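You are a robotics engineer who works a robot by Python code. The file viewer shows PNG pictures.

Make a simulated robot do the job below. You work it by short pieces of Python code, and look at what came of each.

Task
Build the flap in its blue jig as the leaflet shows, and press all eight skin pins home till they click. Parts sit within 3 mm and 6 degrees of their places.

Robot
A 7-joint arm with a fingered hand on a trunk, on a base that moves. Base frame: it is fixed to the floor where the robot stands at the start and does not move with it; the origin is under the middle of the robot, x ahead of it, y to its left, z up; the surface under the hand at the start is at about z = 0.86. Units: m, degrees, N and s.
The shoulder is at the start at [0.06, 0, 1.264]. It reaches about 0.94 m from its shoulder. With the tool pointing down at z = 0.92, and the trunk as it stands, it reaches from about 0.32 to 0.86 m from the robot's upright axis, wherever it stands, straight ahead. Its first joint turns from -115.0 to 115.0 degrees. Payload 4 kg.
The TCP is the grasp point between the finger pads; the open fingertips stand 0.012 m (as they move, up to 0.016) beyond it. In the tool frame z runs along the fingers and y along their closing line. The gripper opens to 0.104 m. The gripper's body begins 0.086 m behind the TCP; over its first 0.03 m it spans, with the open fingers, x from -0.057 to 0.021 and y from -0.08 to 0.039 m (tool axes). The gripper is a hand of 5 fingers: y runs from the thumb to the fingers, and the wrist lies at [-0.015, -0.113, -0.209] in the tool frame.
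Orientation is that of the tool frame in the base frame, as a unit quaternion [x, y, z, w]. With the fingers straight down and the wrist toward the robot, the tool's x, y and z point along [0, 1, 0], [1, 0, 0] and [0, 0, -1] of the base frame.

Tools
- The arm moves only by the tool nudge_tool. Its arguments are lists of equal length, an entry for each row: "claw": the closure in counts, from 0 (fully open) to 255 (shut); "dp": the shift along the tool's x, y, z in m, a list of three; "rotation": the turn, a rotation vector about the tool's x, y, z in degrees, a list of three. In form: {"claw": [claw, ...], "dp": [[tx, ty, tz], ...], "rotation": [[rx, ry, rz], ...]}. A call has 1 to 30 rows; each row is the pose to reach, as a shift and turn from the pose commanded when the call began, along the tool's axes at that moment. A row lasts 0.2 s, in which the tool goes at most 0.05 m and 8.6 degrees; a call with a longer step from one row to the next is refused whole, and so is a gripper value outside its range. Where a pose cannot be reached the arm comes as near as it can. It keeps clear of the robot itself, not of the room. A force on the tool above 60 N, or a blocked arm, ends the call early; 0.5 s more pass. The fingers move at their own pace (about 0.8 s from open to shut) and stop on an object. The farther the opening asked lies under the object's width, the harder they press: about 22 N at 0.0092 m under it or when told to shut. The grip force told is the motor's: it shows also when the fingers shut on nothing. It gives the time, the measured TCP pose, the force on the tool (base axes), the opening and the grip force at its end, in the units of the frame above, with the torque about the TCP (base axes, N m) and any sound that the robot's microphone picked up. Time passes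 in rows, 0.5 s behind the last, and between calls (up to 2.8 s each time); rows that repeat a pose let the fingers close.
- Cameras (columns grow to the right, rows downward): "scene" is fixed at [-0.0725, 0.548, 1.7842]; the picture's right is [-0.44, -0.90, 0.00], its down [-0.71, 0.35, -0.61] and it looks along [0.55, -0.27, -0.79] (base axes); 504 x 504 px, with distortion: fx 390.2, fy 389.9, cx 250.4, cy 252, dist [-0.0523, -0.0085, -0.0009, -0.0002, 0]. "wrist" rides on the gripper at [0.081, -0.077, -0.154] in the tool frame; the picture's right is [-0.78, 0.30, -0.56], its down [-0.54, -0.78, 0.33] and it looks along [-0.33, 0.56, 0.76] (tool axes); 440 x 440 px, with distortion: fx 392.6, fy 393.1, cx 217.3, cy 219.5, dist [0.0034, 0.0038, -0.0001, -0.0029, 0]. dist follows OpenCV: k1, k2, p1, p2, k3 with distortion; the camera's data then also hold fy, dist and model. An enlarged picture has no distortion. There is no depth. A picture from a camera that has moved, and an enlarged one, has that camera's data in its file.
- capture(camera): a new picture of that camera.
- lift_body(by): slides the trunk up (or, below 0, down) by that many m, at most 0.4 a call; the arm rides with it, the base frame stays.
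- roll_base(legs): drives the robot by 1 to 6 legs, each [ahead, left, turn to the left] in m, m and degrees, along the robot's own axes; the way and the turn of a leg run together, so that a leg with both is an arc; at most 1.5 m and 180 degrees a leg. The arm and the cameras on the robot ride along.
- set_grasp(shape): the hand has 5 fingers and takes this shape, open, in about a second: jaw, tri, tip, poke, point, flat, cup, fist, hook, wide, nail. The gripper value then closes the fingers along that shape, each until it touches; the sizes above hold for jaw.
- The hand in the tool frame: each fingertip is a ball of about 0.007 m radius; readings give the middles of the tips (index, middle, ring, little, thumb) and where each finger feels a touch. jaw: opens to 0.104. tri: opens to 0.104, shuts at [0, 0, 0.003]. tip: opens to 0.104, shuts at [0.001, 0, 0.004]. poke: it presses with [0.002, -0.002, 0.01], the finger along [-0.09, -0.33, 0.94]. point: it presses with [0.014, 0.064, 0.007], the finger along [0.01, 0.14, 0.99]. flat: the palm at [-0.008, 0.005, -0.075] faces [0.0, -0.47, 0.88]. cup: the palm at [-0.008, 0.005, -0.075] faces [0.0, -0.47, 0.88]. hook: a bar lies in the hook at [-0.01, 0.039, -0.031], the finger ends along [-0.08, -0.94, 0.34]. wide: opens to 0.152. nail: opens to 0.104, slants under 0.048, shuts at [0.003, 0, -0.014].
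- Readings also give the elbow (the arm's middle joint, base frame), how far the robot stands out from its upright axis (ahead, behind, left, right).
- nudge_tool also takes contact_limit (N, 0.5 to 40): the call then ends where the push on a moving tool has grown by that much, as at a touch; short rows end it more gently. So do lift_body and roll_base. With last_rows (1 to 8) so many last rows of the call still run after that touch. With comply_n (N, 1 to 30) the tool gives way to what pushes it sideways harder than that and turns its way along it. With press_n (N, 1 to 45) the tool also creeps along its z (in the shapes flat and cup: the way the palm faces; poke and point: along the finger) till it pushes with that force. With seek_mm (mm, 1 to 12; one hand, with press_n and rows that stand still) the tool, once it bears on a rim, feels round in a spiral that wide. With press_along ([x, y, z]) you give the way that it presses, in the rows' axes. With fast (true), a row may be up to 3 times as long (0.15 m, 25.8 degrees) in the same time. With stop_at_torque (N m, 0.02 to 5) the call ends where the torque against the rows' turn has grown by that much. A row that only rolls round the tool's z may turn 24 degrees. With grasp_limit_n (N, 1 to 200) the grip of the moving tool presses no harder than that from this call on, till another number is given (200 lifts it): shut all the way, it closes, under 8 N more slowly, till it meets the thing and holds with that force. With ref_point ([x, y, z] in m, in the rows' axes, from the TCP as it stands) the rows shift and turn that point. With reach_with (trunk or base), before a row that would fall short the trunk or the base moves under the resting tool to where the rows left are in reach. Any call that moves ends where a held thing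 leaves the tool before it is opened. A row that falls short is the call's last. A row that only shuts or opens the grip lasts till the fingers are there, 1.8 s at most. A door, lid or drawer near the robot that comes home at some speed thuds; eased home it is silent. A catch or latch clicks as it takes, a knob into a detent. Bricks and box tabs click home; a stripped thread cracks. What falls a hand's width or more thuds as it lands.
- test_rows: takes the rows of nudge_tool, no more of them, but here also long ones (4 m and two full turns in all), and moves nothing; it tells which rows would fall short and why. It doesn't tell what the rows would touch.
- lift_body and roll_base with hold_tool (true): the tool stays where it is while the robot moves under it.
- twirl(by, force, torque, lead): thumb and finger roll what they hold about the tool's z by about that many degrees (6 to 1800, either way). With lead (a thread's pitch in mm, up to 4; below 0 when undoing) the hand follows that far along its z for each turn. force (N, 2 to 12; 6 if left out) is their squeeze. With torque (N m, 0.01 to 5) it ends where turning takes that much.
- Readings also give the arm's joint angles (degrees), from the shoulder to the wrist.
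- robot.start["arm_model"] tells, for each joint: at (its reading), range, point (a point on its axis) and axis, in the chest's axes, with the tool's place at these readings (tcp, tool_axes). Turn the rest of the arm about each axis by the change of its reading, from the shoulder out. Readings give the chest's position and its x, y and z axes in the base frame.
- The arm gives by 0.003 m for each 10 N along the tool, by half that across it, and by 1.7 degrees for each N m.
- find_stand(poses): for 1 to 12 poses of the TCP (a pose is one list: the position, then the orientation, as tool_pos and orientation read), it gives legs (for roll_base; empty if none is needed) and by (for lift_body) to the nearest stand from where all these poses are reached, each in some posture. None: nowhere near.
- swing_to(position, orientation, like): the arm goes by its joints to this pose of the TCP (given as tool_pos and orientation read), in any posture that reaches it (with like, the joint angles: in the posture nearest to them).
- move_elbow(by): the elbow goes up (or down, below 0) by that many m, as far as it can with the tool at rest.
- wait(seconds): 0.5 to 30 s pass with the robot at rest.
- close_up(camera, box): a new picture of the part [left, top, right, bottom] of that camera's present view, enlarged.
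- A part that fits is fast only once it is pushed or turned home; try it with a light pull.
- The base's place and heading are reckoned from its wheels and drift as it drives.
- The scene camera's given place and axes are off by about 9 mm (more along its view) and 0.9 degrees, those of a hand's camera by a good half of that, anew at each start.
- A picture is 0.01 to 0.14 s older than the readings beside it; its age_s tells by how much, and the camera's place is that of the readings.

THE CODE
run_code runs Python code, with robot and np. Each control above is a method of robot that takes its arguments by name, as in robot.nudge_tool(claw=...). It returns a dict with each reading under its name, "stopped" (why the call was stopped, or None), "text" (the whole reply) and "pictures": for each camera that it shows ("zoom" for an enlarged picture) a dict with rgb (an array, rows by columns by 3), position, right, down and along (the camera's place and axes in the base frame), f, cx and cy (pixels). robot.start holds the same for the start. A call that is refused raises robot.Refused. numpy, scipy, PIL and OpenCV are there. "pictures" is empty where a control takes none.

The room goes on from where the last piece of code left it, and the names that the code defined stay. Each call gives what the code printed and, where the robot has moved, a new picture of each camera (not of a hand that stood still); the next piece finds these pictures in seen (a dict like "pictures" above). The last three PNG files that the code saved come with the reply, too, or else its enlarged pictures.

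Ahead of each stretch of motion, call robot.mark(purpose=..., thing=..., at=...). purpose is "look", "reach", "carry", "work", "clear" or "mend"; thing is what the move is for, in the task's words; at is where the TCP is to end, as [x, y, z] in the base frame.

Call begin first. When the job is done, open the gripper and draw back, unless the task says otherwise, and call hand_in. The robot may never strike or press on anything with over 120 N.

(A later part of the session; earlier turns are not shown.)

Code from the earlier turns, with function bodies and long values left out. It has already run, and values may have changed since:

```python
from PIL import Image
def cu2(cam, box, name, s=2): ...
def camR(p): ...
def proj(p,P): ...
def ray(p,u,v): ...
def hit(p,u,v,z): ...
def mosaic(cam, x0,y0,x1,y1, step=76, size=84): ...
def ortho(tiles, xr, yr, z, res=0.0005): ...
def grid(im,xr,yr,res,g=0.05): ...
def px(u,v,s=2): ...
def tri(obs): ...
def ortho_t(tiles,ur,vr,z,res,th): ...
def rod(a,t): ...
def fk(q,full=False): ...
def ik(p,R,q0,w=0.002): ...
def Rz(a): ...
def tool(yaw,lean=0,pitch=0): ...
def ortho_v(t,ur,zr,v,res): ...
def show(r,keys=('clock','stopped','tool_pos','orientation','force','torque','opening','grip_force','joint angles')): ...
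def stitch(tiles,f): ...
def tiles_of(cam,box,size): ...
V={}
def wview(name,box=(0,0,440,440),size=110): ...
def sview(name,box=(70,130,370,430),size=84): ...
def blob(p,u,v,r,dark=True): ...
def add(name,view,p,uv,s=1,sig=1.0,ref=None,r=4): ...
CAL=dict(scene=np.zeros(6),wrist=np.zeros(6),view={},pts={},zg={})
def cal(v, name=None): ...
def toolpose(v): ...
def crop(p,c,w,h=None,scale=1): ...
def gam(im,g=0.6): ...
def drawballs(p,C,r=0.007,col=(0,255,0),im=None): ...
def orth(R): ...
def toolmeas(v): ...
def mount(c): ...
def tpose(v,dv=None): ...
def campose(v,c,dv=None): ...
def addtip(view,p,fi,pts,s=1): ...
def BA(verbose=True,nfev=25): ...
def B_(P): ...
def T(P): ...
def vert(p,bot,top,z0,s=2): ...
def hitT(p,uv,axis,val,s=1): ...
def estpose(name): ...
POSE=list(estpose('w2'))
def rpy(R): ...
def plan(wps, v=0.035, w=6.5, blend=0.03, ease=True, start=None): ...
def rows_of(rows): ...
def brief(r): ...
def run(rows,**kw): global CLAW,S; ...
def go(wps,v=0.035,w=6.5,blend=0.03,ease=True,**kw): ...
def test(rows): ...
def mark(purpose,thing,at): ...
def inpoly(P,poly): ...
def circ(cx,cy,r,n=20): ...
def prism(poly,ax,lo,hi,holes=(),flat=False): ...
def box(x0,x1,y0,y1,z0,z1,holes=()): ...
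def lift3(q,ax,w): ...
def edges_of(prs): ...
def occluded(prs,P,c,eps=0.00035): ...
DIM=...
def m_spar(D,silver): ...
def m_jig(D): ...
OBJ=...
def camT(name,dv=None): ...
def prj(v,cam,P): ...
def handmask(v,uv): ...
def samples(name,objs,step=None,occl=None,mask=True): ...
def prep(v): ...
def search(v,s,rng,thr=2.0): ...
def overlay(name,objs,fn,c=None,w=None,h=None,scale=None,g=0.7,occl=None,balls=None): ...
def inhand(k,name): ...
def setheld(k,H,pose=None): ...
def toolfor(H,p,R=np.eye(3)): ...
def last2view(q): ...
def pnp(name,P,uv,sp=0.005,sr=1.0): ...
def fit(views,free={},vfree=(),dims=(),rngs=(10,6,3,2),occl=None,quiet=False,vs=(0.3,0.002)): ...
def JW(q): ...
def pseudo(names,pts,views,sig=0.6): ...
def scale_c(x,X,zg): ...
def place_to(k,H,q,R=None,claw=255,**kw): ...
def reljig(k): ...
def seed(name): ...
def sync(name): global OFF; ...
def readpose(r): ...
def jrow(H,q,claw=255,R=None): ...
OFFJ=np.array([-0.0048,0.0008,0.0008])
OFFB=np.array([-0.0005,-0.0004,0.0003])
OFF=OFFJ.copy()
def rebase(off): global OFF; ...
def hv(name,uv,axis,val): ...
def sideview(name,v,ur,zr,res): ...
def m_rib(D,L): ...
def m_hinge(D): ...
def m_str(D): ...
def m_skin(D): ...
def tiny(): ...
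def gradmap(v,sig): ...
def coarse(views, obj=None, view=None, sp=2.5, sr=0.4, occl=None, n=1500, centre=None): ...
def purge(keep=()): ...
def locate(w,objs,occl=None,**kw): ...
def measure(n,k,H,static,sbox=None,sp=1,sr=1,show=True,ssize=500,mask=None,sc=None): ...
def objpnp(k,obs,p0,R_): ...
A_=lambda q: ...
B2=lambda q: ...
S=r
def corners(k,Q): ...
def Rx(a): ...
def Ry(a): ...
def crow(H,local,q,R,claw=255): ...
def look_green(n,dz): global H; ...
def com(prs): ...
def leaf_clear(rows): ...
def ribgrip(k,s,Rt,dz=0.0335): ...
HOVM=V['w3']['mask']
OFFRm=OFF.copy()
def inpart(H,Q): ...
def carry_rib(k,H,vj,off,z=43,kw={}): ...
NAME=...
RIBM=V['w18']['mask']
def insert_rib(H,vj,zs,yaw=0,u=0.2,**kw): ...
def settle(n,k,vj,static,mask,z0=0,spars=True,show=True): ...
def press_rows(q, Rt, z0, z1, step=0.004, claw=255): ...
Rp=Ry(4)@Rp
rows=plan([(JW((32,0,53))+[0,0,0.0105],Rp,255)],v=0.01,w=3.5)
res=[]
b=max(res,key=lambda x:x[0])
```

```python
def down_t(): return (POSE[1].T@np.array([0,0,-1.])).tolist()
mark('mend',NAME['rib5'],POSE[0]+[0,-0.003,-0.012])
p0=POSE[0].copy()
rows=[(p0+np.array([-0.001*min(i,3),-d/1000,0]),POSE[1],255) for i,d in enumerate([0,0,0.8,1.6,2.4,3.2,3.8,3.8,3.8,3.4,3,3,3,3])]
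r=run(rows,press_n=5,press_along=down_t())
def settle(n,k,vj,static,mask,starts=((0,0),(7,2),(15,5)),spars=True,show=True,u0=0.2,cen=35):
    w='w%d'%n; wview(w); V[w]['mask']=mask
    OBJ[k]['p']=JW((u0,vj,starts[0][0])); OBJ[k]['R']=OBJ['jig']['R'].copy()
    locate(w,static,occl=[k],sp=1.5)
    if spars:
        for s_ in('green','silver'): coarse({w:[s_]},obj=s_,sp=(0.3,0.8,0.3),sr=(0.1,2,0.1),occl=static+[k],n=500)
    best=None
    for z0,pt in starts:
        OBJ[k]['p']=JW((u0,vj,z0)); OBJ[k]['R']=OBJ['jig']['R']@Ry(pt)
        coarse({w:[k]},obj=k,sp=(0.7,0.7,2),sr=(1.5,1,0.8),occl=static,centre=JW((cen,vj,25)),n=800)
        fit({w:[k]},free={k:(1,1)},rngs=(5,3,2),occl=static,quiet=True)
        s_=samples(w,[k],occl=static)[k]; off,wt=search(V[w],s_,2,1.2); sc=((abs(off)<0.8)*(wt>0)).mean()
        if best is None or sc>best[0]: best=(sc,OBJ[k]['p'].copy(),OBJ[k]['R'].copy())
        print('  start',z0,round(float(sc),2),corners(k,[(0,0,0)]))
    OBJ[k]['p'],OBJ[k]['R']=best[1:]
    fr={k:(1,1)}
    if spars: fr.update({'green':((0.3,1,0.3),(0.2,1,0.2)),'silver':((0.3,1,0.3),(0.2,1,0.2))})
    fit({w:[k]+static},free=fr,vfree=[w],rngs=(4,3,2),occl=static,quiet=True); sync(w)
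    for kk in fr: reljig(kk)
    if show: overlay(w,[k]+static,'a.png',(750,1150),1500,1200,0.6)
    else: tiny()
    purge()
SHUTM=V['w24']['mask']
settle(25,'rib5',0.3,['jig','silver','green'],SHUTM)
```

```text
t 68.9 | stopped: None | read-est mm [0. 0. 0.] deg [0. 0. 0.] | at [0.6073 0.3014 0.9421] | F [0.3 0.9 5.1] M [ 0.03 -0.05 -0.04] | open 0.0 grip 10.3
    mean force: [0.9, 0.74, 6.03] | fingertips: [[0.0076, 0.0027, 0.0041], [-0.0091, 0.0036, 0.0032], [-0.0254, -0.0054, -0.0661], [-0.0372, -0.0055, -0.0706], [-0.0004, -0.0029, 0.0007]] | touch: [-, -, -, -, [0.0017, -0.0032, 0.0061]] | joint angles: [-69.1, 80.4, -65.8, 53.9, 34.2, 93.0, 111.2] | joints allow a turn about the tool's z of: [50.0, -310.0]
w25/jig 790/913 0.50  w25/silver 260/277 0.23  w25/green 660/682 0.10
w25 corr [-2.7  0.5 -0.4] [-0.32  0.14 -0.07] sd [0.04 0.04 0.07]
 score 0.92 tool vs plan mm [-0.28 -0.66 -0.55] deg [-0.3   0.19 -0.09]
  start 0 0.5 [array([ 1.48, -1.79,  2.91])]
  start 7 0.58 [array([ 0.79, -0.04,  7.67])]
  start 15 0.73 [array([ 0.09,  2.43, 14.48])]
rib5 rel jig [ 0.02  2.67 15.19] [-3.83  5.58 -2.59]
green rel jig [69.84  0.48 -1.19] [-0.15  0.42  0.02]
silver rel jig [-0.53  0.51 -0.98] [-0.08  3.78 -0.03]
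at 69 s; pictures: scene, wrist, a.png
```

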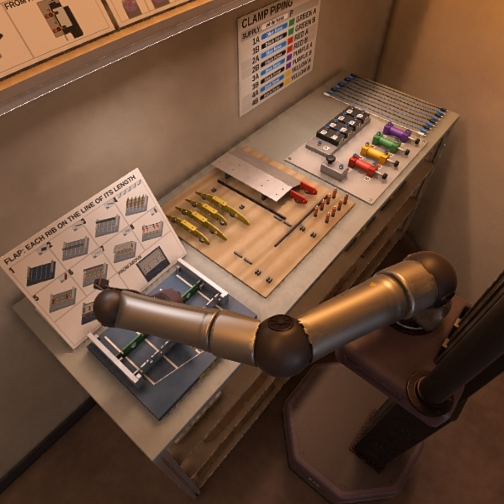

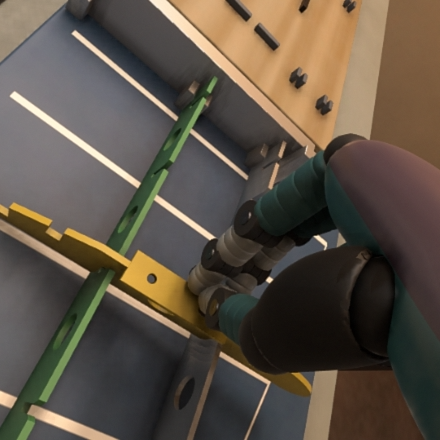

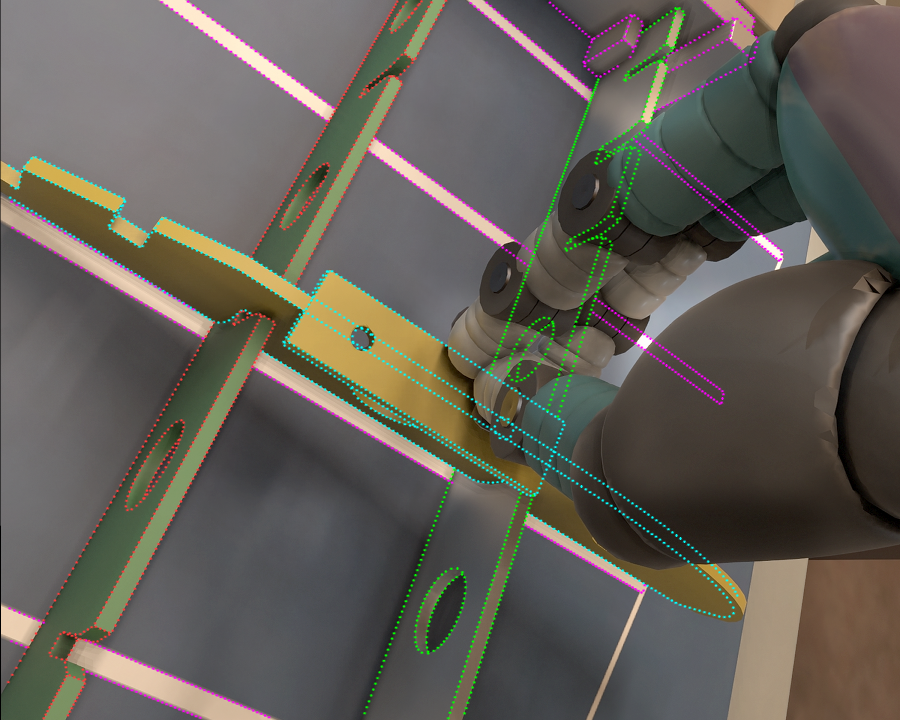

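```python
o=OBJ['rib5']; fc=o['p']+o['R']@np.array([0.021,0,0.0350]); print(fc-OBJ['jig']['p'])
Rt=POSE[1].copy(); tipo=Rt@np.array([0,-0.0005,0.003]); a=fc-tipo
p0=POSE[0].copy()
rows=[(p0+[0,0,0.003],Rt,255),(np.r_[a[:2],p0[2]+0.003],Rt,195),(np.r_[a[:2],p0[2]+0.003],Rt,195),(np.r_[a[:2],p0[2]+0.002],Rt,195),(a+[0,0,0.005],Rt,195),(a,Rt,195),(a,Rt,195)]
rows+=[(a+[0,-d/1000,0],Rt,195) for d in [2,4,6,8,9.5,10.5]]
r=run(rows)
settle(26,'rib5',0.3,['jig','silver','green'],HOVM)
```

```text
[0.0246 0.0039 0.0478]
t 71.9 | stopped: None | read-est mm [ 0.3 -2.2 -1.8] deg [0.22 0.07 0.09] | at [0.6022 0.2959 0.9312] | F [-0.3  0.1  0.9] M [0.04 0.01 0.01] | open 0.0249 grip 0.1
    fingertips: [[0.0087, 0.0186, 0.0043], [-0.0092, 0.0187, 0.0042], [-0.0257, -0.0074, -0.055], [-0.0355, -0.0083, -0.0622], [-0.0002, -0.0198, 0.0026]] | joint angles: [-69.9, 80.7, -64.9, 56.2, 34.1, 91.1, 111.1] | joints allow a turn about the tool's z of: [60.0, -310.0]
w26/jig 697/801 0.50  w26/silver 64/258 0.69  w26/green 675/691 0.22
w26 corr [-2.9  1.2 -0.3] [-0.27  0.27 -0.09] sd [0.04 0.04 0.12]
 score 0.79 tool vs plan mm [-0.03 -1.1  -1.98] deg [-0.1   0.32 -0.11]
  start 0 0.75 [array([ 0.21,  1.55, -0.81])]
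  start 7 0.71 [array([0.07, 1.85, 0.05])]
  start 15 0.36 [array([-1.2 ,  3.3 ,  7.52])]
rib5 rel jig [ 0.13  1.55 -0.92] [ 2.81 -0.52  0.26]
green rel jig [69.81  0.54 -1.13] [-0.15  0.16  0.06]
silver rel jig [-0.53  0.37 -0.97] [-0.05  0.69  0.01]
at 72 s; pictures: scene, wrist, a.png
```

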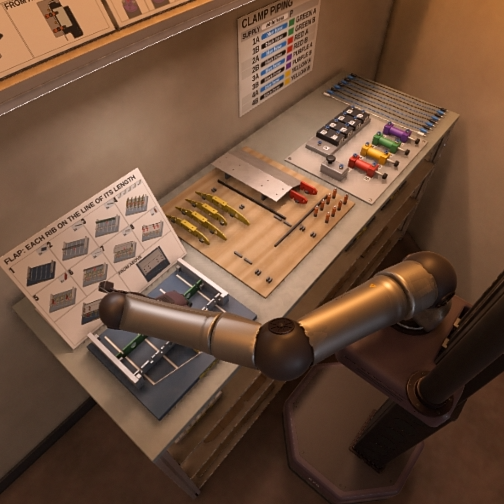

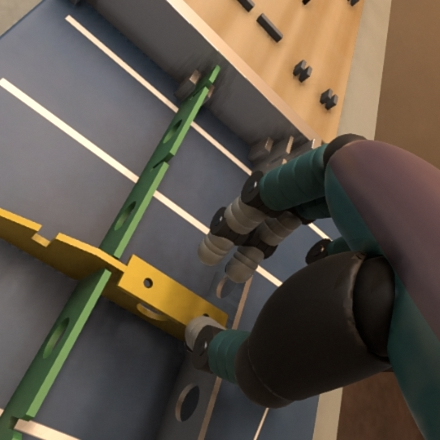

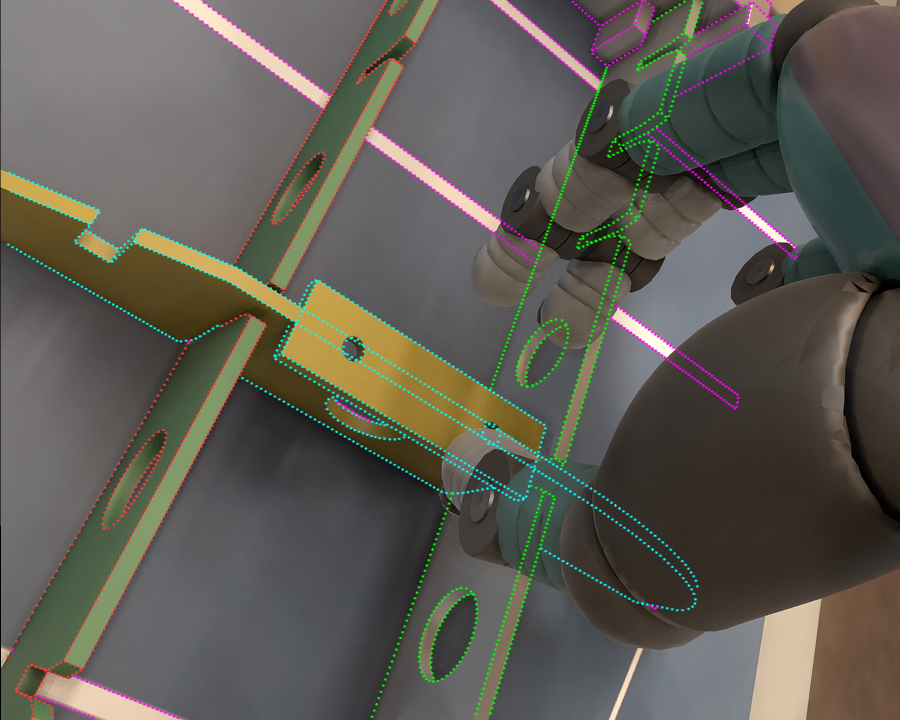

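```python
mp,mR=mount(CAL['wrist'])
def toolhit(uv,x,w='w24'):
    v=V[w]; d=mR@np.array([(uv[0]-v['cx'])/v['f'],(uv[1]-v['cy'])/v['f'],1]); return (mp+d*(x-mp[0])/d[0])*1000
print('shut: tip',V['w24']['S']['fingertips'])
print('DIP',toolhit((832,1013),0.0165),'PIP',toolhit((977,869),0.0175),'thumb IP',toolhit((855,1227),0.008))
print('open 26',V['w3']['S']['fingertips'])
print('DIP',toolhit((873,872),0.0172),'PIP',toolhit((1007,735),0.018),'thumb IP',toolhit((797,1386),0.0085))
print('open 102',V['w2']['S']['fingertips'])
print('DIP',toolhit((953,711),0.0172),'PIP',toolhit((1053,666),0.018),'thumb IP',toolhit((714,1632),0.0085))
im=np.hstack([gam(crop(V['w3'],(1000,1100),760,900,0.9)['rgb'],0.5),gam(crop(V['w19'],(1000,1100),760,900,0.9)['rgb'],0.5)]); Image.fromarray(im).save('a.png')
```

```text
shut: tip [[0.0076, 0.0027, 0.0041], [-0.0092, 0.0057, 0.004], [-0.0251, -0.0064, -0.0633], [-0.0365, -0.0069, -0.0701], [-0.0014, -0.0026, 0.0009]]
DIP [ 16.5      7.6528 -11.7834] PIP [ 17.5     17.2546 -34.4725] thumb IP [  8.     -14.3904 -16.7393]
open 26 [[0.0088, 0.0204, 0.0039], [-0.0089, 0.0204, 0.0041], [-0.0253, -0.007, -0.0546], [-0.0366, -0.0079, -0.062], [-0.0005, -0.0211, 0.0023]]
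DIP [17.2    27.6108 -9.7569] PIP [ 18.      36.6879 -31.8309] thumb IP [  8.5    -31.16   -17.1234]
open 102 [[0.0086, 0.0574, 0.0035], [-0.0085, 0.0589, 0.0042], [-0.0253, -0.0083, -0.0561], [-0.0359, -0.0076, -0.0622], [0.0, -0.0597, 0.0014]]
DIP [ 17.2     50.798  -14.4969] PIP [ 18.      44.3025 -36.6637] thumb IP [  8.5    -53.1078 -17.5287]
at 72 s; pictures: a.png
```

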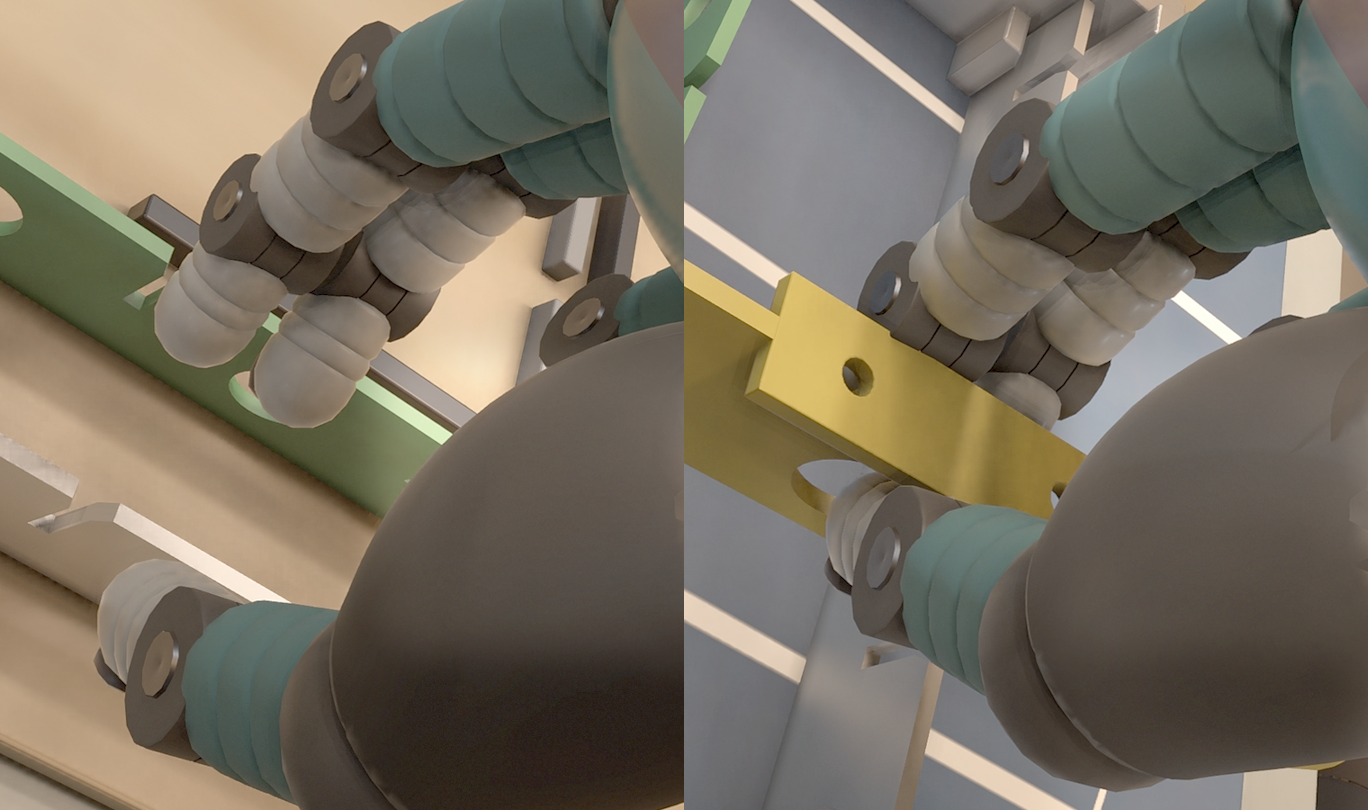

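```python
mp0,_=mount(CAL['wrist']); CAL['wrist'][3:]-=0.0027*np.array([0,0.18,0.984]); mp,mR=mount(CAL['wrist']); dM=mp-mp0; print(dM)
for w in CAL['view']:
    p,R=tpose(V[w],CAL['view'][w]); CAL['view'][w][3:]-=R@dM
sync('w26'); print(OFF)
OFFRm=OFFRm-tool(-90)@dM; OFFJm=np.array([-0.003,0.0007,0.0])-tool(-90)@dM; OFFB=OFFB-tool(0)@dM; OFFJ=OFFJ-tool(0)@dM
Rg=Rx(-2)@tool(-90)
g=ribgrip('rib4',23,Rg,0.0342)
mark('reach',NAME['rib4'],g)
rebase(OFFRm); p0=POSE[0].copy()
rows=plan([(p0+[0,0,0.025],POSE[1],195,0.02),(p0+[0.01,-0.05,0.04],Rg,195),((0.67,0.02,0.968),Rg,195),(g+[-0.02,0.005,0.05],Rg,195),(g+[0,0,0.02],Rg,195,0.022)],v=0.042,blend=0.05)
print(len(rows),leaf_clear(rows)); test(rows); r=run(rows)
wview('w27'); V['w27']['mask']=HOVM
locate('w27',['rib4','rib3','str2','skin'],sp=2.5)
overlay('w27',['rib4','rib3','str2','skin'],'a.png',scale=0.4)
```

```text
[ 0.0011 -0.0011 -0.0022]
[-0.0044  0.0001 -0.0024]
16 0.069
every row is in reach
fingertips at the last pose, as now bent (base frame): [[0.807, 0.23, 0.921], [0.791, 0.222, 0.921], [0.764, 0.24, 0.979], [0.754, 0.237, 0.986], [0.782, 0.262, 0.922]]
t 75.5 | stopped: None | read-est mm [ 0.6  0.5 -1.1] deg [ 0.47 -0.01  0.09] | at [ 0.8179 -0.1203  0.9241] | F [-0.4  0.6  0.2] M [-0.01  0.02  0.01] | open 0.0249 grip 0.0
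    fingertips: [[0.0087, 0.0186, 0.0043], [-0.0092, 0.0187, 0.0042], [-0.0257, -0.0074, -0.055], [-0.0355, -0.0083, -0.0622], [-0.0002, -0.0198, 0.0026]] | joint angles: [-23.7, 84.4, -67.0, 46.1, 30.5, 68.2, 82.4] | joints allow a turn about the tool's z of: [20.0, -170.0]
w27/rib4 401/535 0.47  w27/rib3 277/479 0.42  w27/str2 149/187 1.11  w27/skin 358/457 0.39
w27 corr [-0.6  0.6 -3.1] [-0.15  0.19 -0.06] sd [0.05 0.05 0.1 ]
 score 0.77 tool vs plan mm [-0.04  1.2  -1.14] deg [ 0.33  0.26 -0.07]
at 76 s; pictures: scene, wrist, a.png
```

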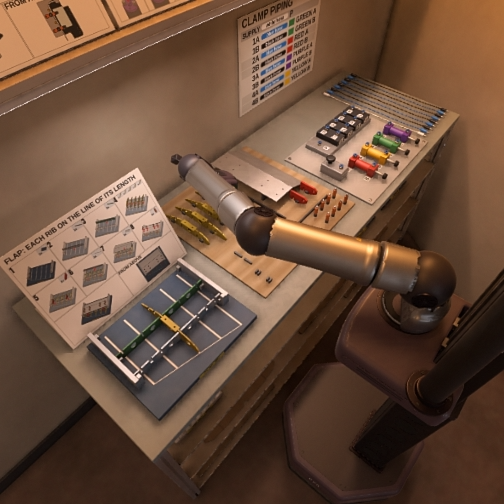

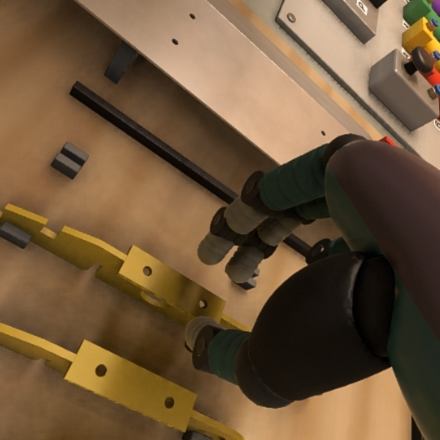

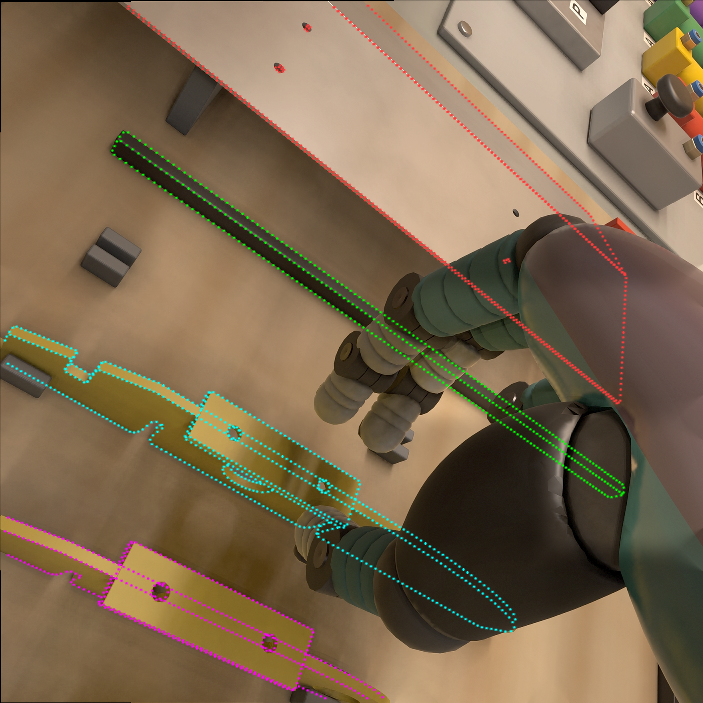

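```python
sync('w27')
r=go([(g,Rg,195)],v=0.012)
wview('w28'); V['w28']['mask']=HOVM
locate('w28',['rib4','rib3','str2','skin'],sp=1)
fit({'w28':['rib4']},free={'rib4':(0.7,0.4)},rngs=(4,3,2))
H=inhand('rib4','w28'); print('tips',inpart(H,S['fingertips'])); sync('w28')
overlay('w28',['rib4'],'a.png',(800,1150),900,700,0.9)
```

```text
t 76.6 | stopped: None | read-est mm [-0.8 -1.2 -0.5] deg [ 0.03 -0.38 -0.01] | at [ 0.8179 -0.1203  0.9041] | F [-0.   0.1  0. ] M [-0.02 -0.02  0.02] | open 0.0249 grip 0.1
    fingertips: [[0.0087, 0.0186, 0.0043], [-0.0092, 0.0187, 0.0042], [-0.0257, -0.0074, -0.055], [-0.0355, -0.0083, -0.0622], [-0.0002, -0.0198, 0.0026]] | joint angles: [-23.6, 86.3, -66.5, 45.8, 30.6, 66.6, 83.8] | joints allow a turn about the tool's z of: [20.0, -170.0]
w28/rib4 439/610 0.60  w28/rib3 346/513 0.19  w28/str2 116/192 1.28  w28/skin 323/467 0.53
w28 corr [ 0.3  0.6 -3.7] [-0.11  0.15  0.09] sd [0.04 0.04 0.08]
 score 0.74 tool vs plan mm [ 0.16 -0.12 -1.19] deg [-0.12 -0.13 -0.01]
w28/rib4 449/612 0.28
rib4 p [ 794.71 -119.97  866.61] rot [-0.05  0.38  0.02] sd [0.1  0.11 0.22] [0.09 0.21 0.1 ]
tips [array([ 31.8, -19.2,  32.9]), array([ 13.9, -19.3,  32.8]), array([-3.1,  8.9, 90.9]), array([-13. ,  10.1,  98. ]), array([22.9, 19.2, 33.1])]
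at 77 s; pictures: scene, wrist, a.png
```

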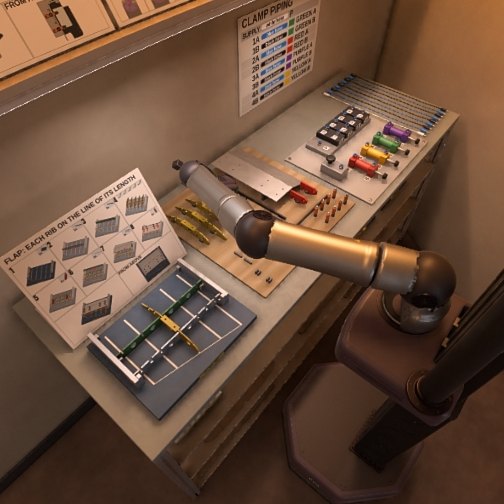

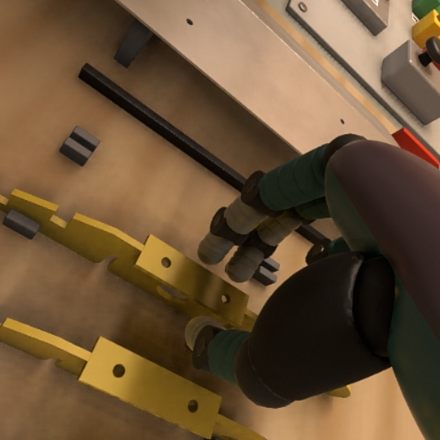

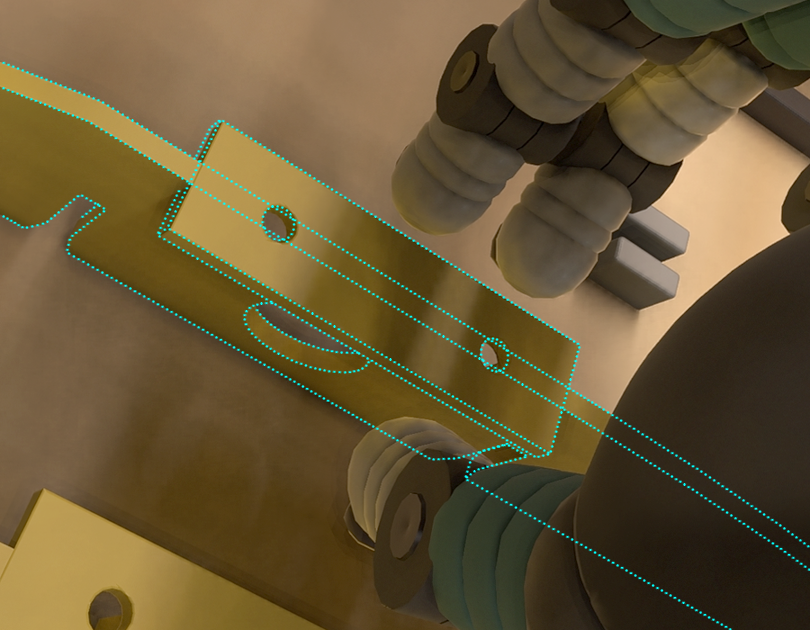

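```python
a=POSE[0]+[0,0,0.0016]
r=run([(a,POSE[1],195),(a,POSE[1],195),(a,POSE[1],255)],grasp_limit_n=6)
def heldfit(n,k,static,mask,dz=(0,),sr=(3,1,1),show=True,c=(800,1150)):
    w='w%d'%n; wview(w); V[w]['mask']=mask; locate(w,static,sp=1,occl=[k]); p0,R_=OBJ[k]['p'].copy(),OBJ[k]['R'].copy(); best=None
    for d in dz:
        OBJ[k]['p']=p0+[0,0,d/1000]; OBJ[k]['R']=R_.copy()
        coarse({w:[k]},obj=k,sp=1.2,sr=sr,centre=estpose(w)[0],n=1000); fit({w:[k]},free={k:(1,1.5)},rngs=(5,3,2),quiet=True)
        s_=samples(w,[k])[k]; off,wt=search(V[w],s_,2,1.2); sc=((abs(off)<0.8)*(wt>0)).mean(); print('  start',d,round(float(sc),2),(OBJ[k]['p']-p0)*1000,rpy(OBJ[k]['R']).round(1))
        if best is None or sc>best[0]: best=(sc,OBJ[k]['p'].copy(),OBJ[k]['R'].copy())
    OBJ[k]['p'],OBJ[k]['R']=best[1:]; H=inhand(k,w); sync(w); print('tips',inpart(H,S['fingertips']),'touch',inpart(H,S.get('touch',[])))
    if show: overlay(w,[k],'a.png',c,1500,900,0.55)
    else: tiny()
    purge(); return H
H=heldfit(29,'rib4',['rib3','str2','skin'],RIBM,dz=(0,10))
```

```text
t 78.3 | stopped: None | read-est mm [ 2.  -1.3 -0.8] deg [ 0.16 -0.25 -0.  ] | at [ 0.818  -0.1204  0.9045] | F [-0.1  0.3  0.6] M [-0.03  0.01  0.  ] | open 0.0087 grip 6.2
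    mean force: [-0.11, -0.25, 0.31] | fingertips: [[0.0101, 0.011, 0.0042], [-0.009, 0.0124, 0.0052], [-0.024, -0.0069, -0.0599], [-0.0358, -0.008, -0.066], [0.0008, -0.0152, 0.0023]] | touch: [[0.0093, 0.0071, 0.0051], [-0.0086, 0.0057, 0.0039], -, -, [0.0, -0.0086, 0.0028]] | joint angles: [-23.6, 86.2, -66.5, 45.8, 30.5, 66.8, 83.8] | joints allow a turn about the tool's z of: [20.0, -170.0]
w29/rib3 347/514 0.15  w29/str2 131/201 0.41  w29/skin 337/470 0.85
w29 corr [-0.6  1.  -2.7] [-0.21 -0.15  0.07] sd [0.06 0.05 0.15]
 score 0.77 tool vs plan mm [ 0.41  0.13 -0.  ] deg [-0.02 -0.29  0.01]
  start 0 0.62 [0.7199 0.2349 0.4131] [-2.4  0.1  0.1]
  start 10 0.22 [0.4315 3.7758 9.1631] [ 6.4  0.9 -0.1]
tips [array([ 33. , -13.1,  33.3]), array([ 13.9, -14.5,  32.1]), array([-1.7,  4.5, 97.1]), array([-13.5,   5.6, 103.1]), array([23.7, 13.1, 35.2])] touch [array([32.2, -9.2, 32.4]), array([14.3, -7.8, 33.4]), None, None, array([22.9,  6.5, 34.7])]
at 78 s; pictures: scene, wrist, a.png
```

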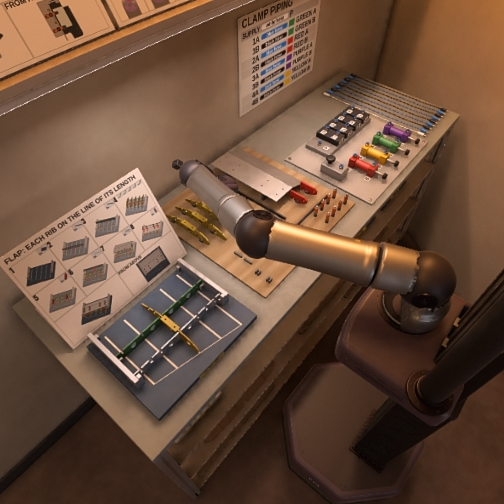

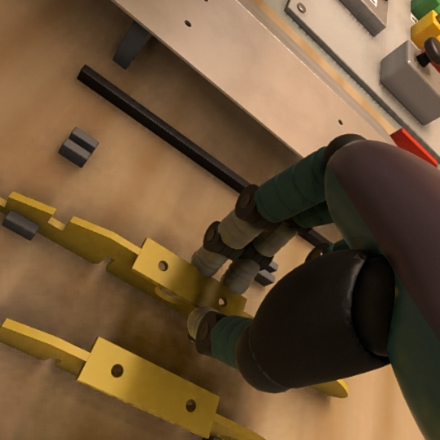

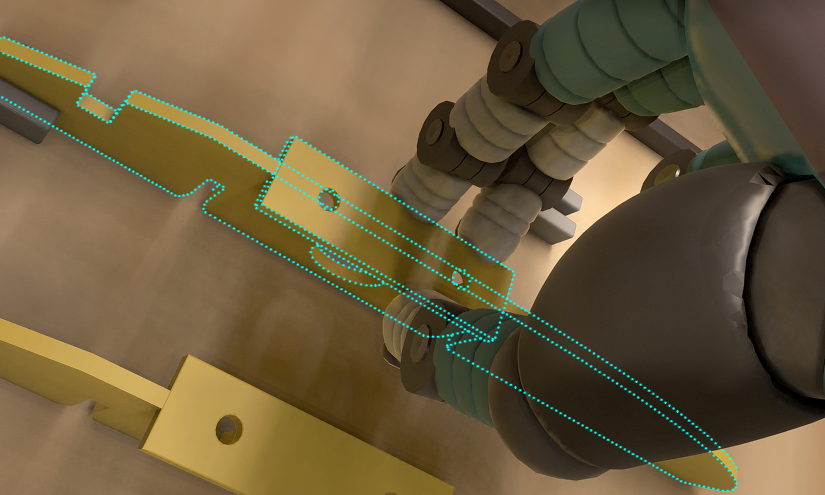

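```python
r=carry_rib('rib4',H,-129.5,OFFJm,z=48)
FLM=[[(1758,660),(1480,540),(1370,520),(1000,700),(830,850),(760,1040),(830,1100),(880,1150),(980,1160),(1020,1200),(960,1270),(760,1210),(740,1320),(800,1420),(980,1480),(1100,1570),(1500,1470),(1700,1758),(1758,1758)]]
H=measure(30,'rib4',H,['jig','silver','green'],None,sr=(5,2,2),mask=FLM)
print('tips',inpart(H,S['fingertips']),'touch',inpart(H,S.get('touch',[])))
```

```text
15 rows, leaflet 0.086
every row is in reach
t 81.9 | stopped: None | read-est mm [-3.6 -1.   2.6] deg [ 0.16 -0.03  0.31] | at [0.6009 0.1713 0.9656] | F [ 0.4 -0.4 -1. ] M [-0.02 -0.01  0.02] | open 0.0089 grip 5.7
    fingertips: [[0.0092, 0.0115, 0.0049], [-0.0077, 0.012, 0.0044], [-0.0255, -0.0041, -0.0663], [-0.0372, -0.0058, -0.0701], [0.0008, -0.0152, 0.0023]] | touch: [[0.0087, 0.0059, 0.0041], [-0.0089, 0.0073, 0.0036], -, -, [0.0005, -0.0101, 0.0028]] | joint angles: [-74.9, 72.4, -70.2, 83.3, 31.5, 74.6, 97.8] | joints allow a turn about the tool's z of: [90.0, -320.0]
w30/jig 396/501 0.23  w30/silver 169/180 0.70  w30/green 246/259 0.18
w30 corr [-2.6 -0.8 -1.5] [-0.11  0.2  -0.08] sd [0.11 0.15 0.13]
 score 0.84 tool vs plan mm [-2.15 -0.62  2.73] deg [0.04 0.23 0.16]
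 held score 0.76
w30/rib4 376/525 0.29  w30/jig 403/490 0.24  w30/silver 169/180 0.71  w30/green 244/249 0.18
rib4 p [575.31 172.33 931.32] rot [1.25 1.04 3.51] sd [0.13 0.16 0.36] [0.14 0.2  0.09]
w30 corr [-2.6 -0.8 -1.5] [-0.11  0.2  -0.08] sd [0.11 0.15 0.13]
rib4 rel jig [  -2.35 -130.64   51.03] [1.19 0.79 3.52]
in hand [-0.0235 -0.0014  0.037 ] [-0.2037  1.5877 93.4495]
tips [array([ 31.2, -14.4,  33. ]), array([ 14.3, -13.8,  33.1]), array([ -3.8,   4.4, 103.2]), array([-15.5,   6.9, 106.7]), array([24.4, 12.8, 35. ])] touch [array([31.1, -8.7, 33.7]), array([13.4, -9.1, 33.8]), None, None, array([23.8,  7.7, 34.6])]
at 82 s; pictures: scene, wrist, a.png
```

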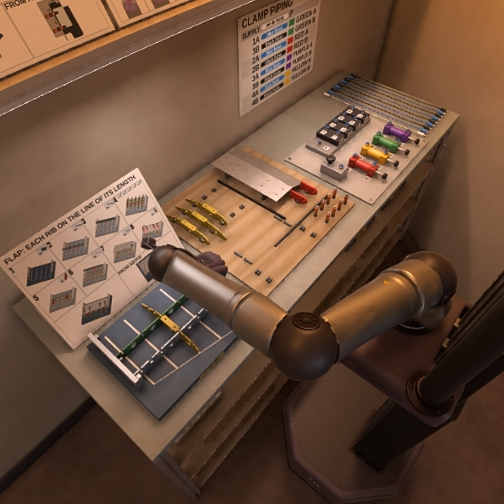

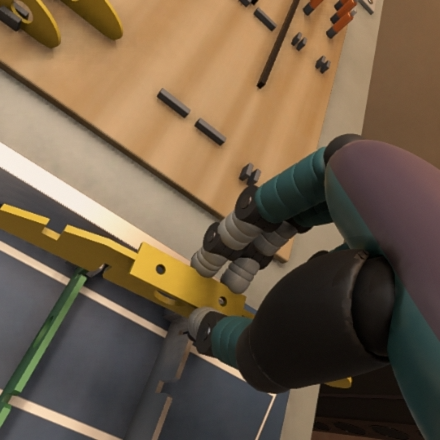

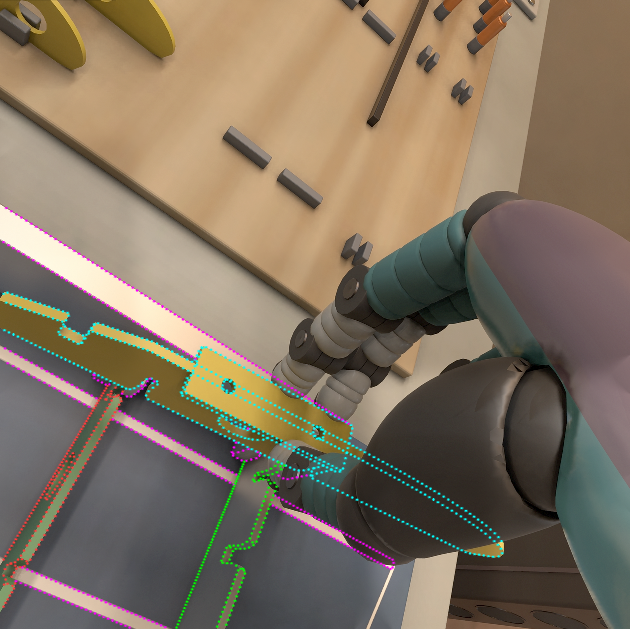

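```python
DIM.update(ne=1.,nb=6.,nz=10.,nu=0.,nm1=0.,nm2=0.,nm3=0.,nm4=0.)
def m_rib(D,L):
    H=D['rHt']; top=lambda u:H-(u-D['rbend'])*(H-D['rtz'])/(D['rtail']-D['rbend']); L=L+D['ne']
    q=[(-L+D['nb']*L/67,0)]
    for c in(0,70): q+=[(c-3.3,0),(c-1.9,5),(c-1.9,H/2),(c+1.9,H/2),(c+1.9,5),(c+3.3,0)]
    q+=[(D['rtail'],0),(D['rtail'],D['rtz'])]
    for c,z in((D['n2'],D['n2z']),(D['n1'],D['n1z'])): w=D['nw']; q+=[(c+w,top(c+w)),(c+w,z),(c-w,z),(c-w,top(c-w))]
    A=np.linspace(0,np.pi/2,9); dm=np.interp(A,np.linspace(0,np.pi/2,6),[0,D['nm1'],D['nm2'],D['nm3'],D['nm4'],0])
    q+=[(D['rbend'],H)]+[(-L*np.sin(a)-d*np.sin(a),D['nz']+(H-D['nz']+d)*np.cos(a)) for a,d in zip(A,dm)]
    hs=[circ(35,D['mz'],D['mr'])]
    return [prism(q,1,-D['rT'],D['rT'],hs),box(D['f0'],D['f1'],-D['fw'],D['fw'],H-D['ft'],H+0.01,[circ(D['h0'],0,D['hr'],10),circ(D['h1'],0,D['hr'],10)])]
r3=['rib1','rib2','rib3']
fit({w:r3 for w in['s0','w1','w2']},dims=['ne','nb','nz','nm1','nm2','nm3','nm4'],rngs=(8,6,4,2))
overlay('s0',r3,'a.png',(0.76,-0.02,0.88),330,260,2.6)
fit({'w30':['rib4','jig','silver','green']},free={'rib4':(1,1),'silver':((0.3,0.5,0.3),(0.1,2,0.1))},vfree=['w30'],rngs=(6,4,3,2),occl=['jig']); reljig('rib4'); reljig('silver'); sync('w30'); H=inhand('rib4','w30')
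```

```text
s0/rib1 365/437 0.20  s0/rib2 397/465 0.16  s0/rib3 349/412 0.28  w1/rib1 216/247 0.35  w1/rib2 200/258 0.17  w1/rib3 178/210 0.38  w2/rib1 152/172 0.24  w2/rib2 191/268 0.27  w2/rib3 190/246 0.42
{'ne': (1.04, 0.51), 'nb': (6.51, 0.88), 'nz': (8.69, 0.8), 'nm1': (0.44, 0.51), 'nm2': (1.18, 0.64), 'nm3': (0.81, 0.77), 'nm4': (-0.2, 1.11)}
w30/rib4 386/521 0.24  w30/jig 406/491 0.27  w30/silver 165/179 0.15  w30/green 243/250 0.10
rib4 p [575.45 172.25 931.16] rot [1.29 0.81 3.62] sd [0.14 0.16 0.37] [0.14 0.22 0.09]
silver p [576.93 303.37 879.43] rot [0.01 0.59 0.01] sd [0.19 0.13 0.28] [0.09 0.21 0.08]
w30 corr [-2.5 -0.8 -1.2] [-0.11  0.23 -0.07] sd [0.11 0.15 0.16]
rib4 rel jig [  -2.21 -130.72   50.88] [1.23 0.57 3.62]
silver rel jig [-0.51  0.36 -0.97] [-0.05  0.34  0.01]
at 82 s; pictures: a.png
```

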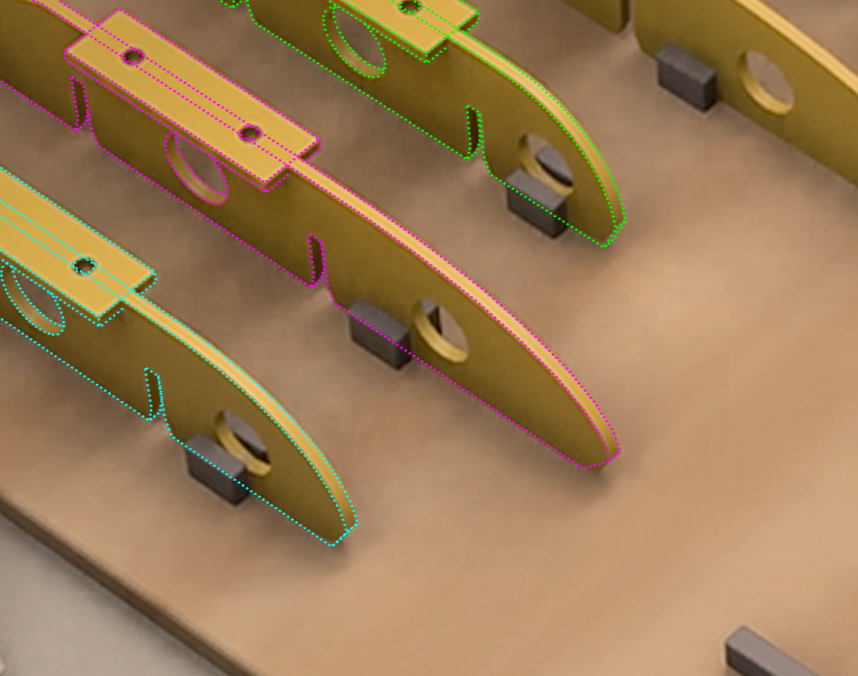

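```python
rows=plan([crow(H,(35,0,0),(35,-129.6,39),np.eye(3)),crow(H,(35,0,0),(35,-129.6,22),np.eye(3))],v=0.007,w=2.5,blend=0.0); r=run(rows)
H=measure(31,'rib4',H,['jig','silver','green'],None,sr=1,mask=FLM)
print(corners('rib4',[(0,0,18),(70,0,18)]))
```

```text
t 83.5 | stopped: None | read-est mm [ 2.1 -2.1 -1.2] deg [ 0.39 -0.34  0.01] | at [0.6004 0.1712 0.94  ] | F [-0.8 -1.  -0.2] M [-0.02 -0.01  0.01] | open 0.0098 grip 5.4
    fingertips: [[0.0089, 0.0115, 0.0041], [-0.0077, 0.012, 0.0044], [-0.0255, -0.0041, -0.0663], [-0.0372, -0.0058, -0.0701], [0.0008, -0.0152, 0.0023]] | touch: [[0.0088, 0.0055, 0.0041], [-0.0092, 0.0066, 0.0045], -, -, [0.0008, -0.0106, 0.0027]] | joint angles: [-73.0, 76.1, -68.4, 80.5, 33.1, 75.5, 102.8] | joints allow a turn about the tool's z of: [90.0, -330.0]
w31/jig 370/426 0.31  w31/silver 96/133 0.35  w31/green 294/307 0.10
w31 corr [-3.1  0.1 -1.3] [-0.11  0.22 -0.13] sd [0.05 0.09 0.11]
 score 0.9 tool vs plan mm [ 1.93  0.43 -0.9 ] deg [ 0.31 -0.04 -0.21]
 held score 0.77
w31/rib4 384/517 0.23  w31/jig 371/414 0.32  w31/silver 97/136 0.35  w31/green 300/310 0.09
rib4 p [581.07 173.81 900.64] rot [-0.42 -2.07 -0.37] sd [0.15 0.14 0.36] [0.13 0.22 0.1 ]
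w31 corr [-3.1  0.1 -1.3] [-0.11  0.22 -0.13] sd [0.05 0.09 0.11]
rib4 rel jig [   3.54 -129.18   20.38] [-0.48 -2.32 -0.37]
in hand [-0.0218 -0.0011  0.0382] [ 1.2729 -0.9747 93.3869]
[array([   2.81, -129.03,   38.37]), array([  72.76, -129.47,   41.2 ])]
at 83 s; pictures: scene, wrist, a.png
```

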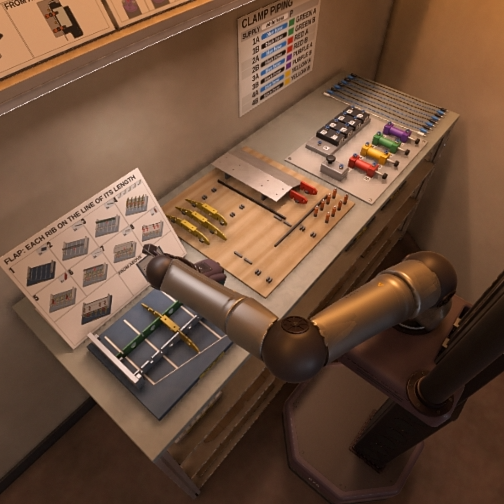

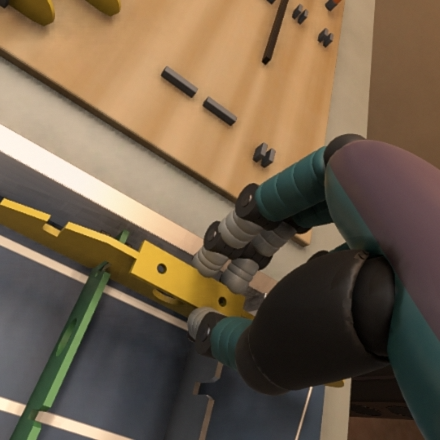

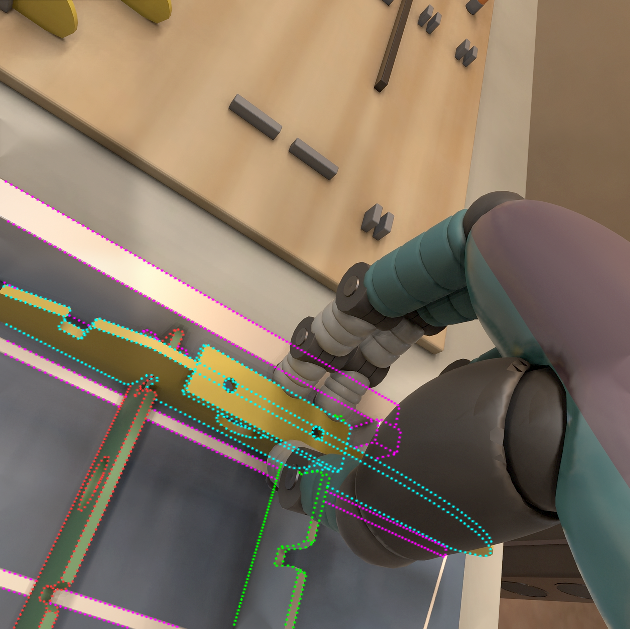

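```python
r=run([crow(H,(35,0,0),(35+1.2,-129.5,21.5),Ry(-0.8)),crow(H,(35,0,0),(35,-129.5,20.5),np.eye(3))])
H=measure(32,'rib4',H,['jig','silver','green'],None,sr=1,mask=FLM,show=False)
c=corners('rib4',[(0,0,0),(70,0,0),(0,0,18),(70,0,18)]); print(c)
if abs(c[0][0])<1.3 and abs(c[2][1]+129.5)<1.3 and abs(c[3][1]+129.5)<1.3:
    r=insert_rib(H,-129.5,[19,17,15,13,12],u=0,contact_limit=3)
    H=measure(33,'rib4',H,['jig','silver','green'],None,sr=1.5,mask=FLM)
    print(corners('rib4',[(0,0,0),(70,0,0),(0,0,18),(70,0,18)]))
```

```text
t 84.4 | stopped: None | read-est mm [ 0.9  0.  -1.2] deg [-0.21 -0.53  0.1 ] | at [0.6004 0.1712 0.9383] | F [ 0.2  0.4 -0.5] M [-0.03 -0.01 -0.02] | open 0.0099 grip 5.4
    fingertips: [[0.0089, 0.0115, 0.0041], [-0.0077, 0.012, 0.0044], [-0.0255, -0.0041, -0.0663], [-0.0372, -0.0058, -0.0701], [0.0008, -0.0152, 0.0023]] | touch: [[0.0092, 0.0064, 0.0045], [-0.009, 0.0072, 0.004], -, -, [0.0005, -0.0101, 0.0039]] | joint angles: [-71.9, 75.9, -67.7, 79.5, 32.6, 76.8, 101.5] | joints allow a turn about the tool's z of: [90.0, -330.0]
w32/jig 381/435 0.31  w32/silver 98/137 0.31  w32/green 309/323 0.09
w32 corr [-2.9  0.2 -1.6] [-0.14  0.24 -0.04] sd [0.05 0.08 0.1 ]
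 score 0.9 tool vs plan mm [ 0.7  -0.18 -0.52] deg [-0.41 -0.22  0.05]
 held score 0.79
w32/rib4 385/521 0.24  w32/jig 377/420 0.31  w32/silver 98/137 0.30  w32/green 312/324 0.09
rib4 p [579.03 173.91 899.81] rot [ 0.64 -0.99 -0.45] sd [0.14 0.14 0.35] [0.13 0.21 0.09]
w32 corr [-2.9  0.2 -1.6] [-0.14  0.24 -0.04] sd [0.05 0.08 0.1 ]
rib4 rel jig [   1.51 -129.08   19.54] [ 0.59 -1.24 -0.45]
in hand [-0.0212 -0.002   0.0385] [ 2.8802 -0.9419 92.877 ]
[array([   1.51, -129.08,   19.54]), array([  71.49, -129.64,   21.06]), array([   1.12, -129.27,   37.54]), array([  71.1 , -129.82,   39.05])]
at 84 s; pictures: scene, wrist, a.png
```

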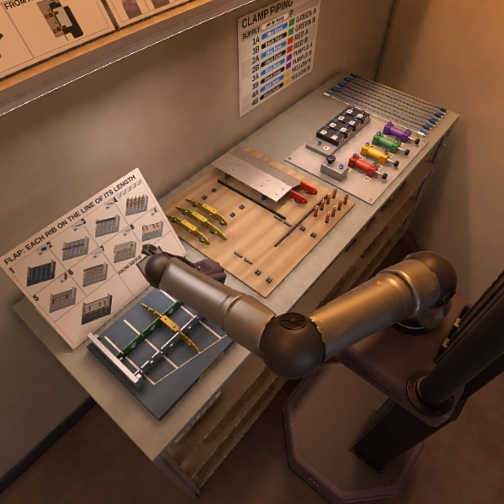

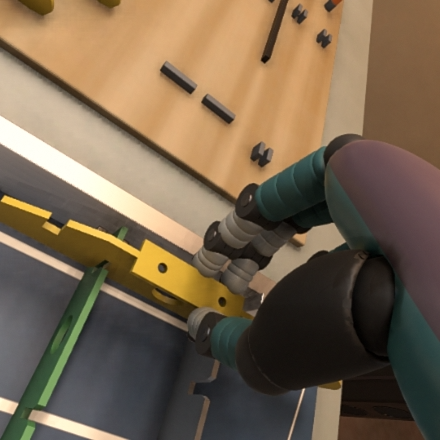

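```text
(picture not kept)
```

```python
r=insert_rib(H,-129.5,[20,19.5,18,16,14,13],u=-0.4,contact_limit=3)
H=measure(33,'rib4',H,['jig','silver','green'],None,sr=1.5,mask=FLM,show=False)
print(corners('rib4',[(0,0,0),(70,0,0),(0,0,18),(70,0,18)]))
```

```text
t 86.1 | stopped: None | read-est mm [-2.1  0.8 -1.2] deg [0.15 0.03 0.17] | at [0.6    0.1712 0.9308] | F [ 1.1  0.2 -1.5] M [-0.02 -0.02  0.03] | open 0.0097 grip 5.8
    fingertips: [[0.0089, 0.0115, 0.0041], [-0.0093, 0.0113, 0.004], [-0.0255, -0.0041, -0.0663], [-0.0372, -0.0058, -0.0701], [0.0008, -0.0152, 0.0023]] | touch: [[0.0091, 0.0051, 0.0045], [-0.0098, 0.0059, 0.005], -, -, [0.0006, -0.0105, 0.0027]] | joint angles: [-71.4, 76.7, -66.9, 78.5, 32.3, 77.5, 101.2] | joints allow a turn about the tool's z of: [80.0, -320.0]
w33/jig 370/450 0.74  w33/silver 99/137 0.49  w33/green 306/335 0.58
w33 corr [-2.1 -0.5 -0.3] [-0.11  0.89 -0.28] sd [0.05 0.07 0.1 ]
 score 0.85 tool vs plan mm [-0.25  0.    0.66] deg [-0.02  0.89 -0.14]
 held score 0.79
w33/rib4 394/525 0.27  w33/jig 362/437 0.79  w33/silver 102/137 0.42  w33/green 316/338 0.49
rib4 p [577.38 174.03 893.81] rot [-0.28 -0.62 -1.15] sd [0.14 0.13 0.32] [0.13 0.18 0.09]
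w33 corr [-2.1 -0.5 -0.3] [-0.17  0.95 -0.25] sd [0.05 0.07 0.1 ]
rib4 rel jig [  -0.12 -128.97   13.53] [-0.33 -0.86 -1.15]
in hand [-0.0201 -0.0026  0.039 ] [ 4.163  -2.5069 91.7891]
[array([  -0.12, -128.97,   13.53]), array([  69.86, -130.37,   14.59]), array([  -0.39, -128.87,   31.53]), array([  69.59, -130.27,   32.59])]
at 86 s; pictures: scene, wrist, a.png
```

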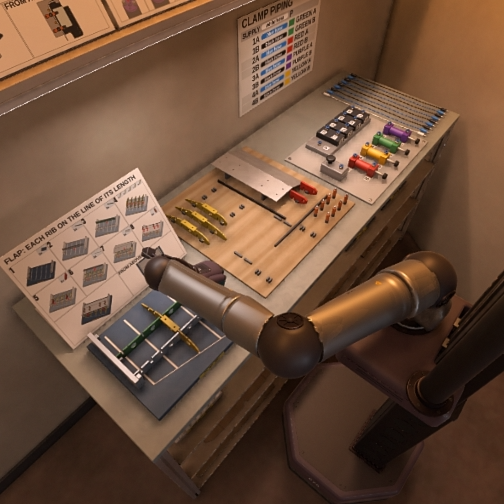

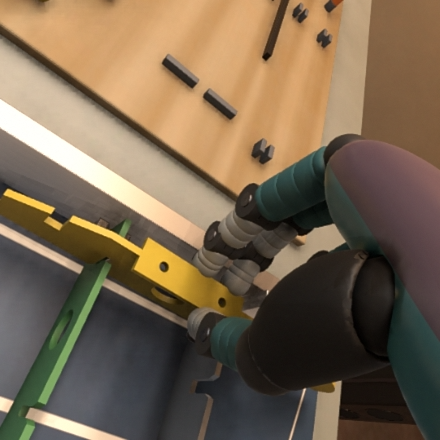

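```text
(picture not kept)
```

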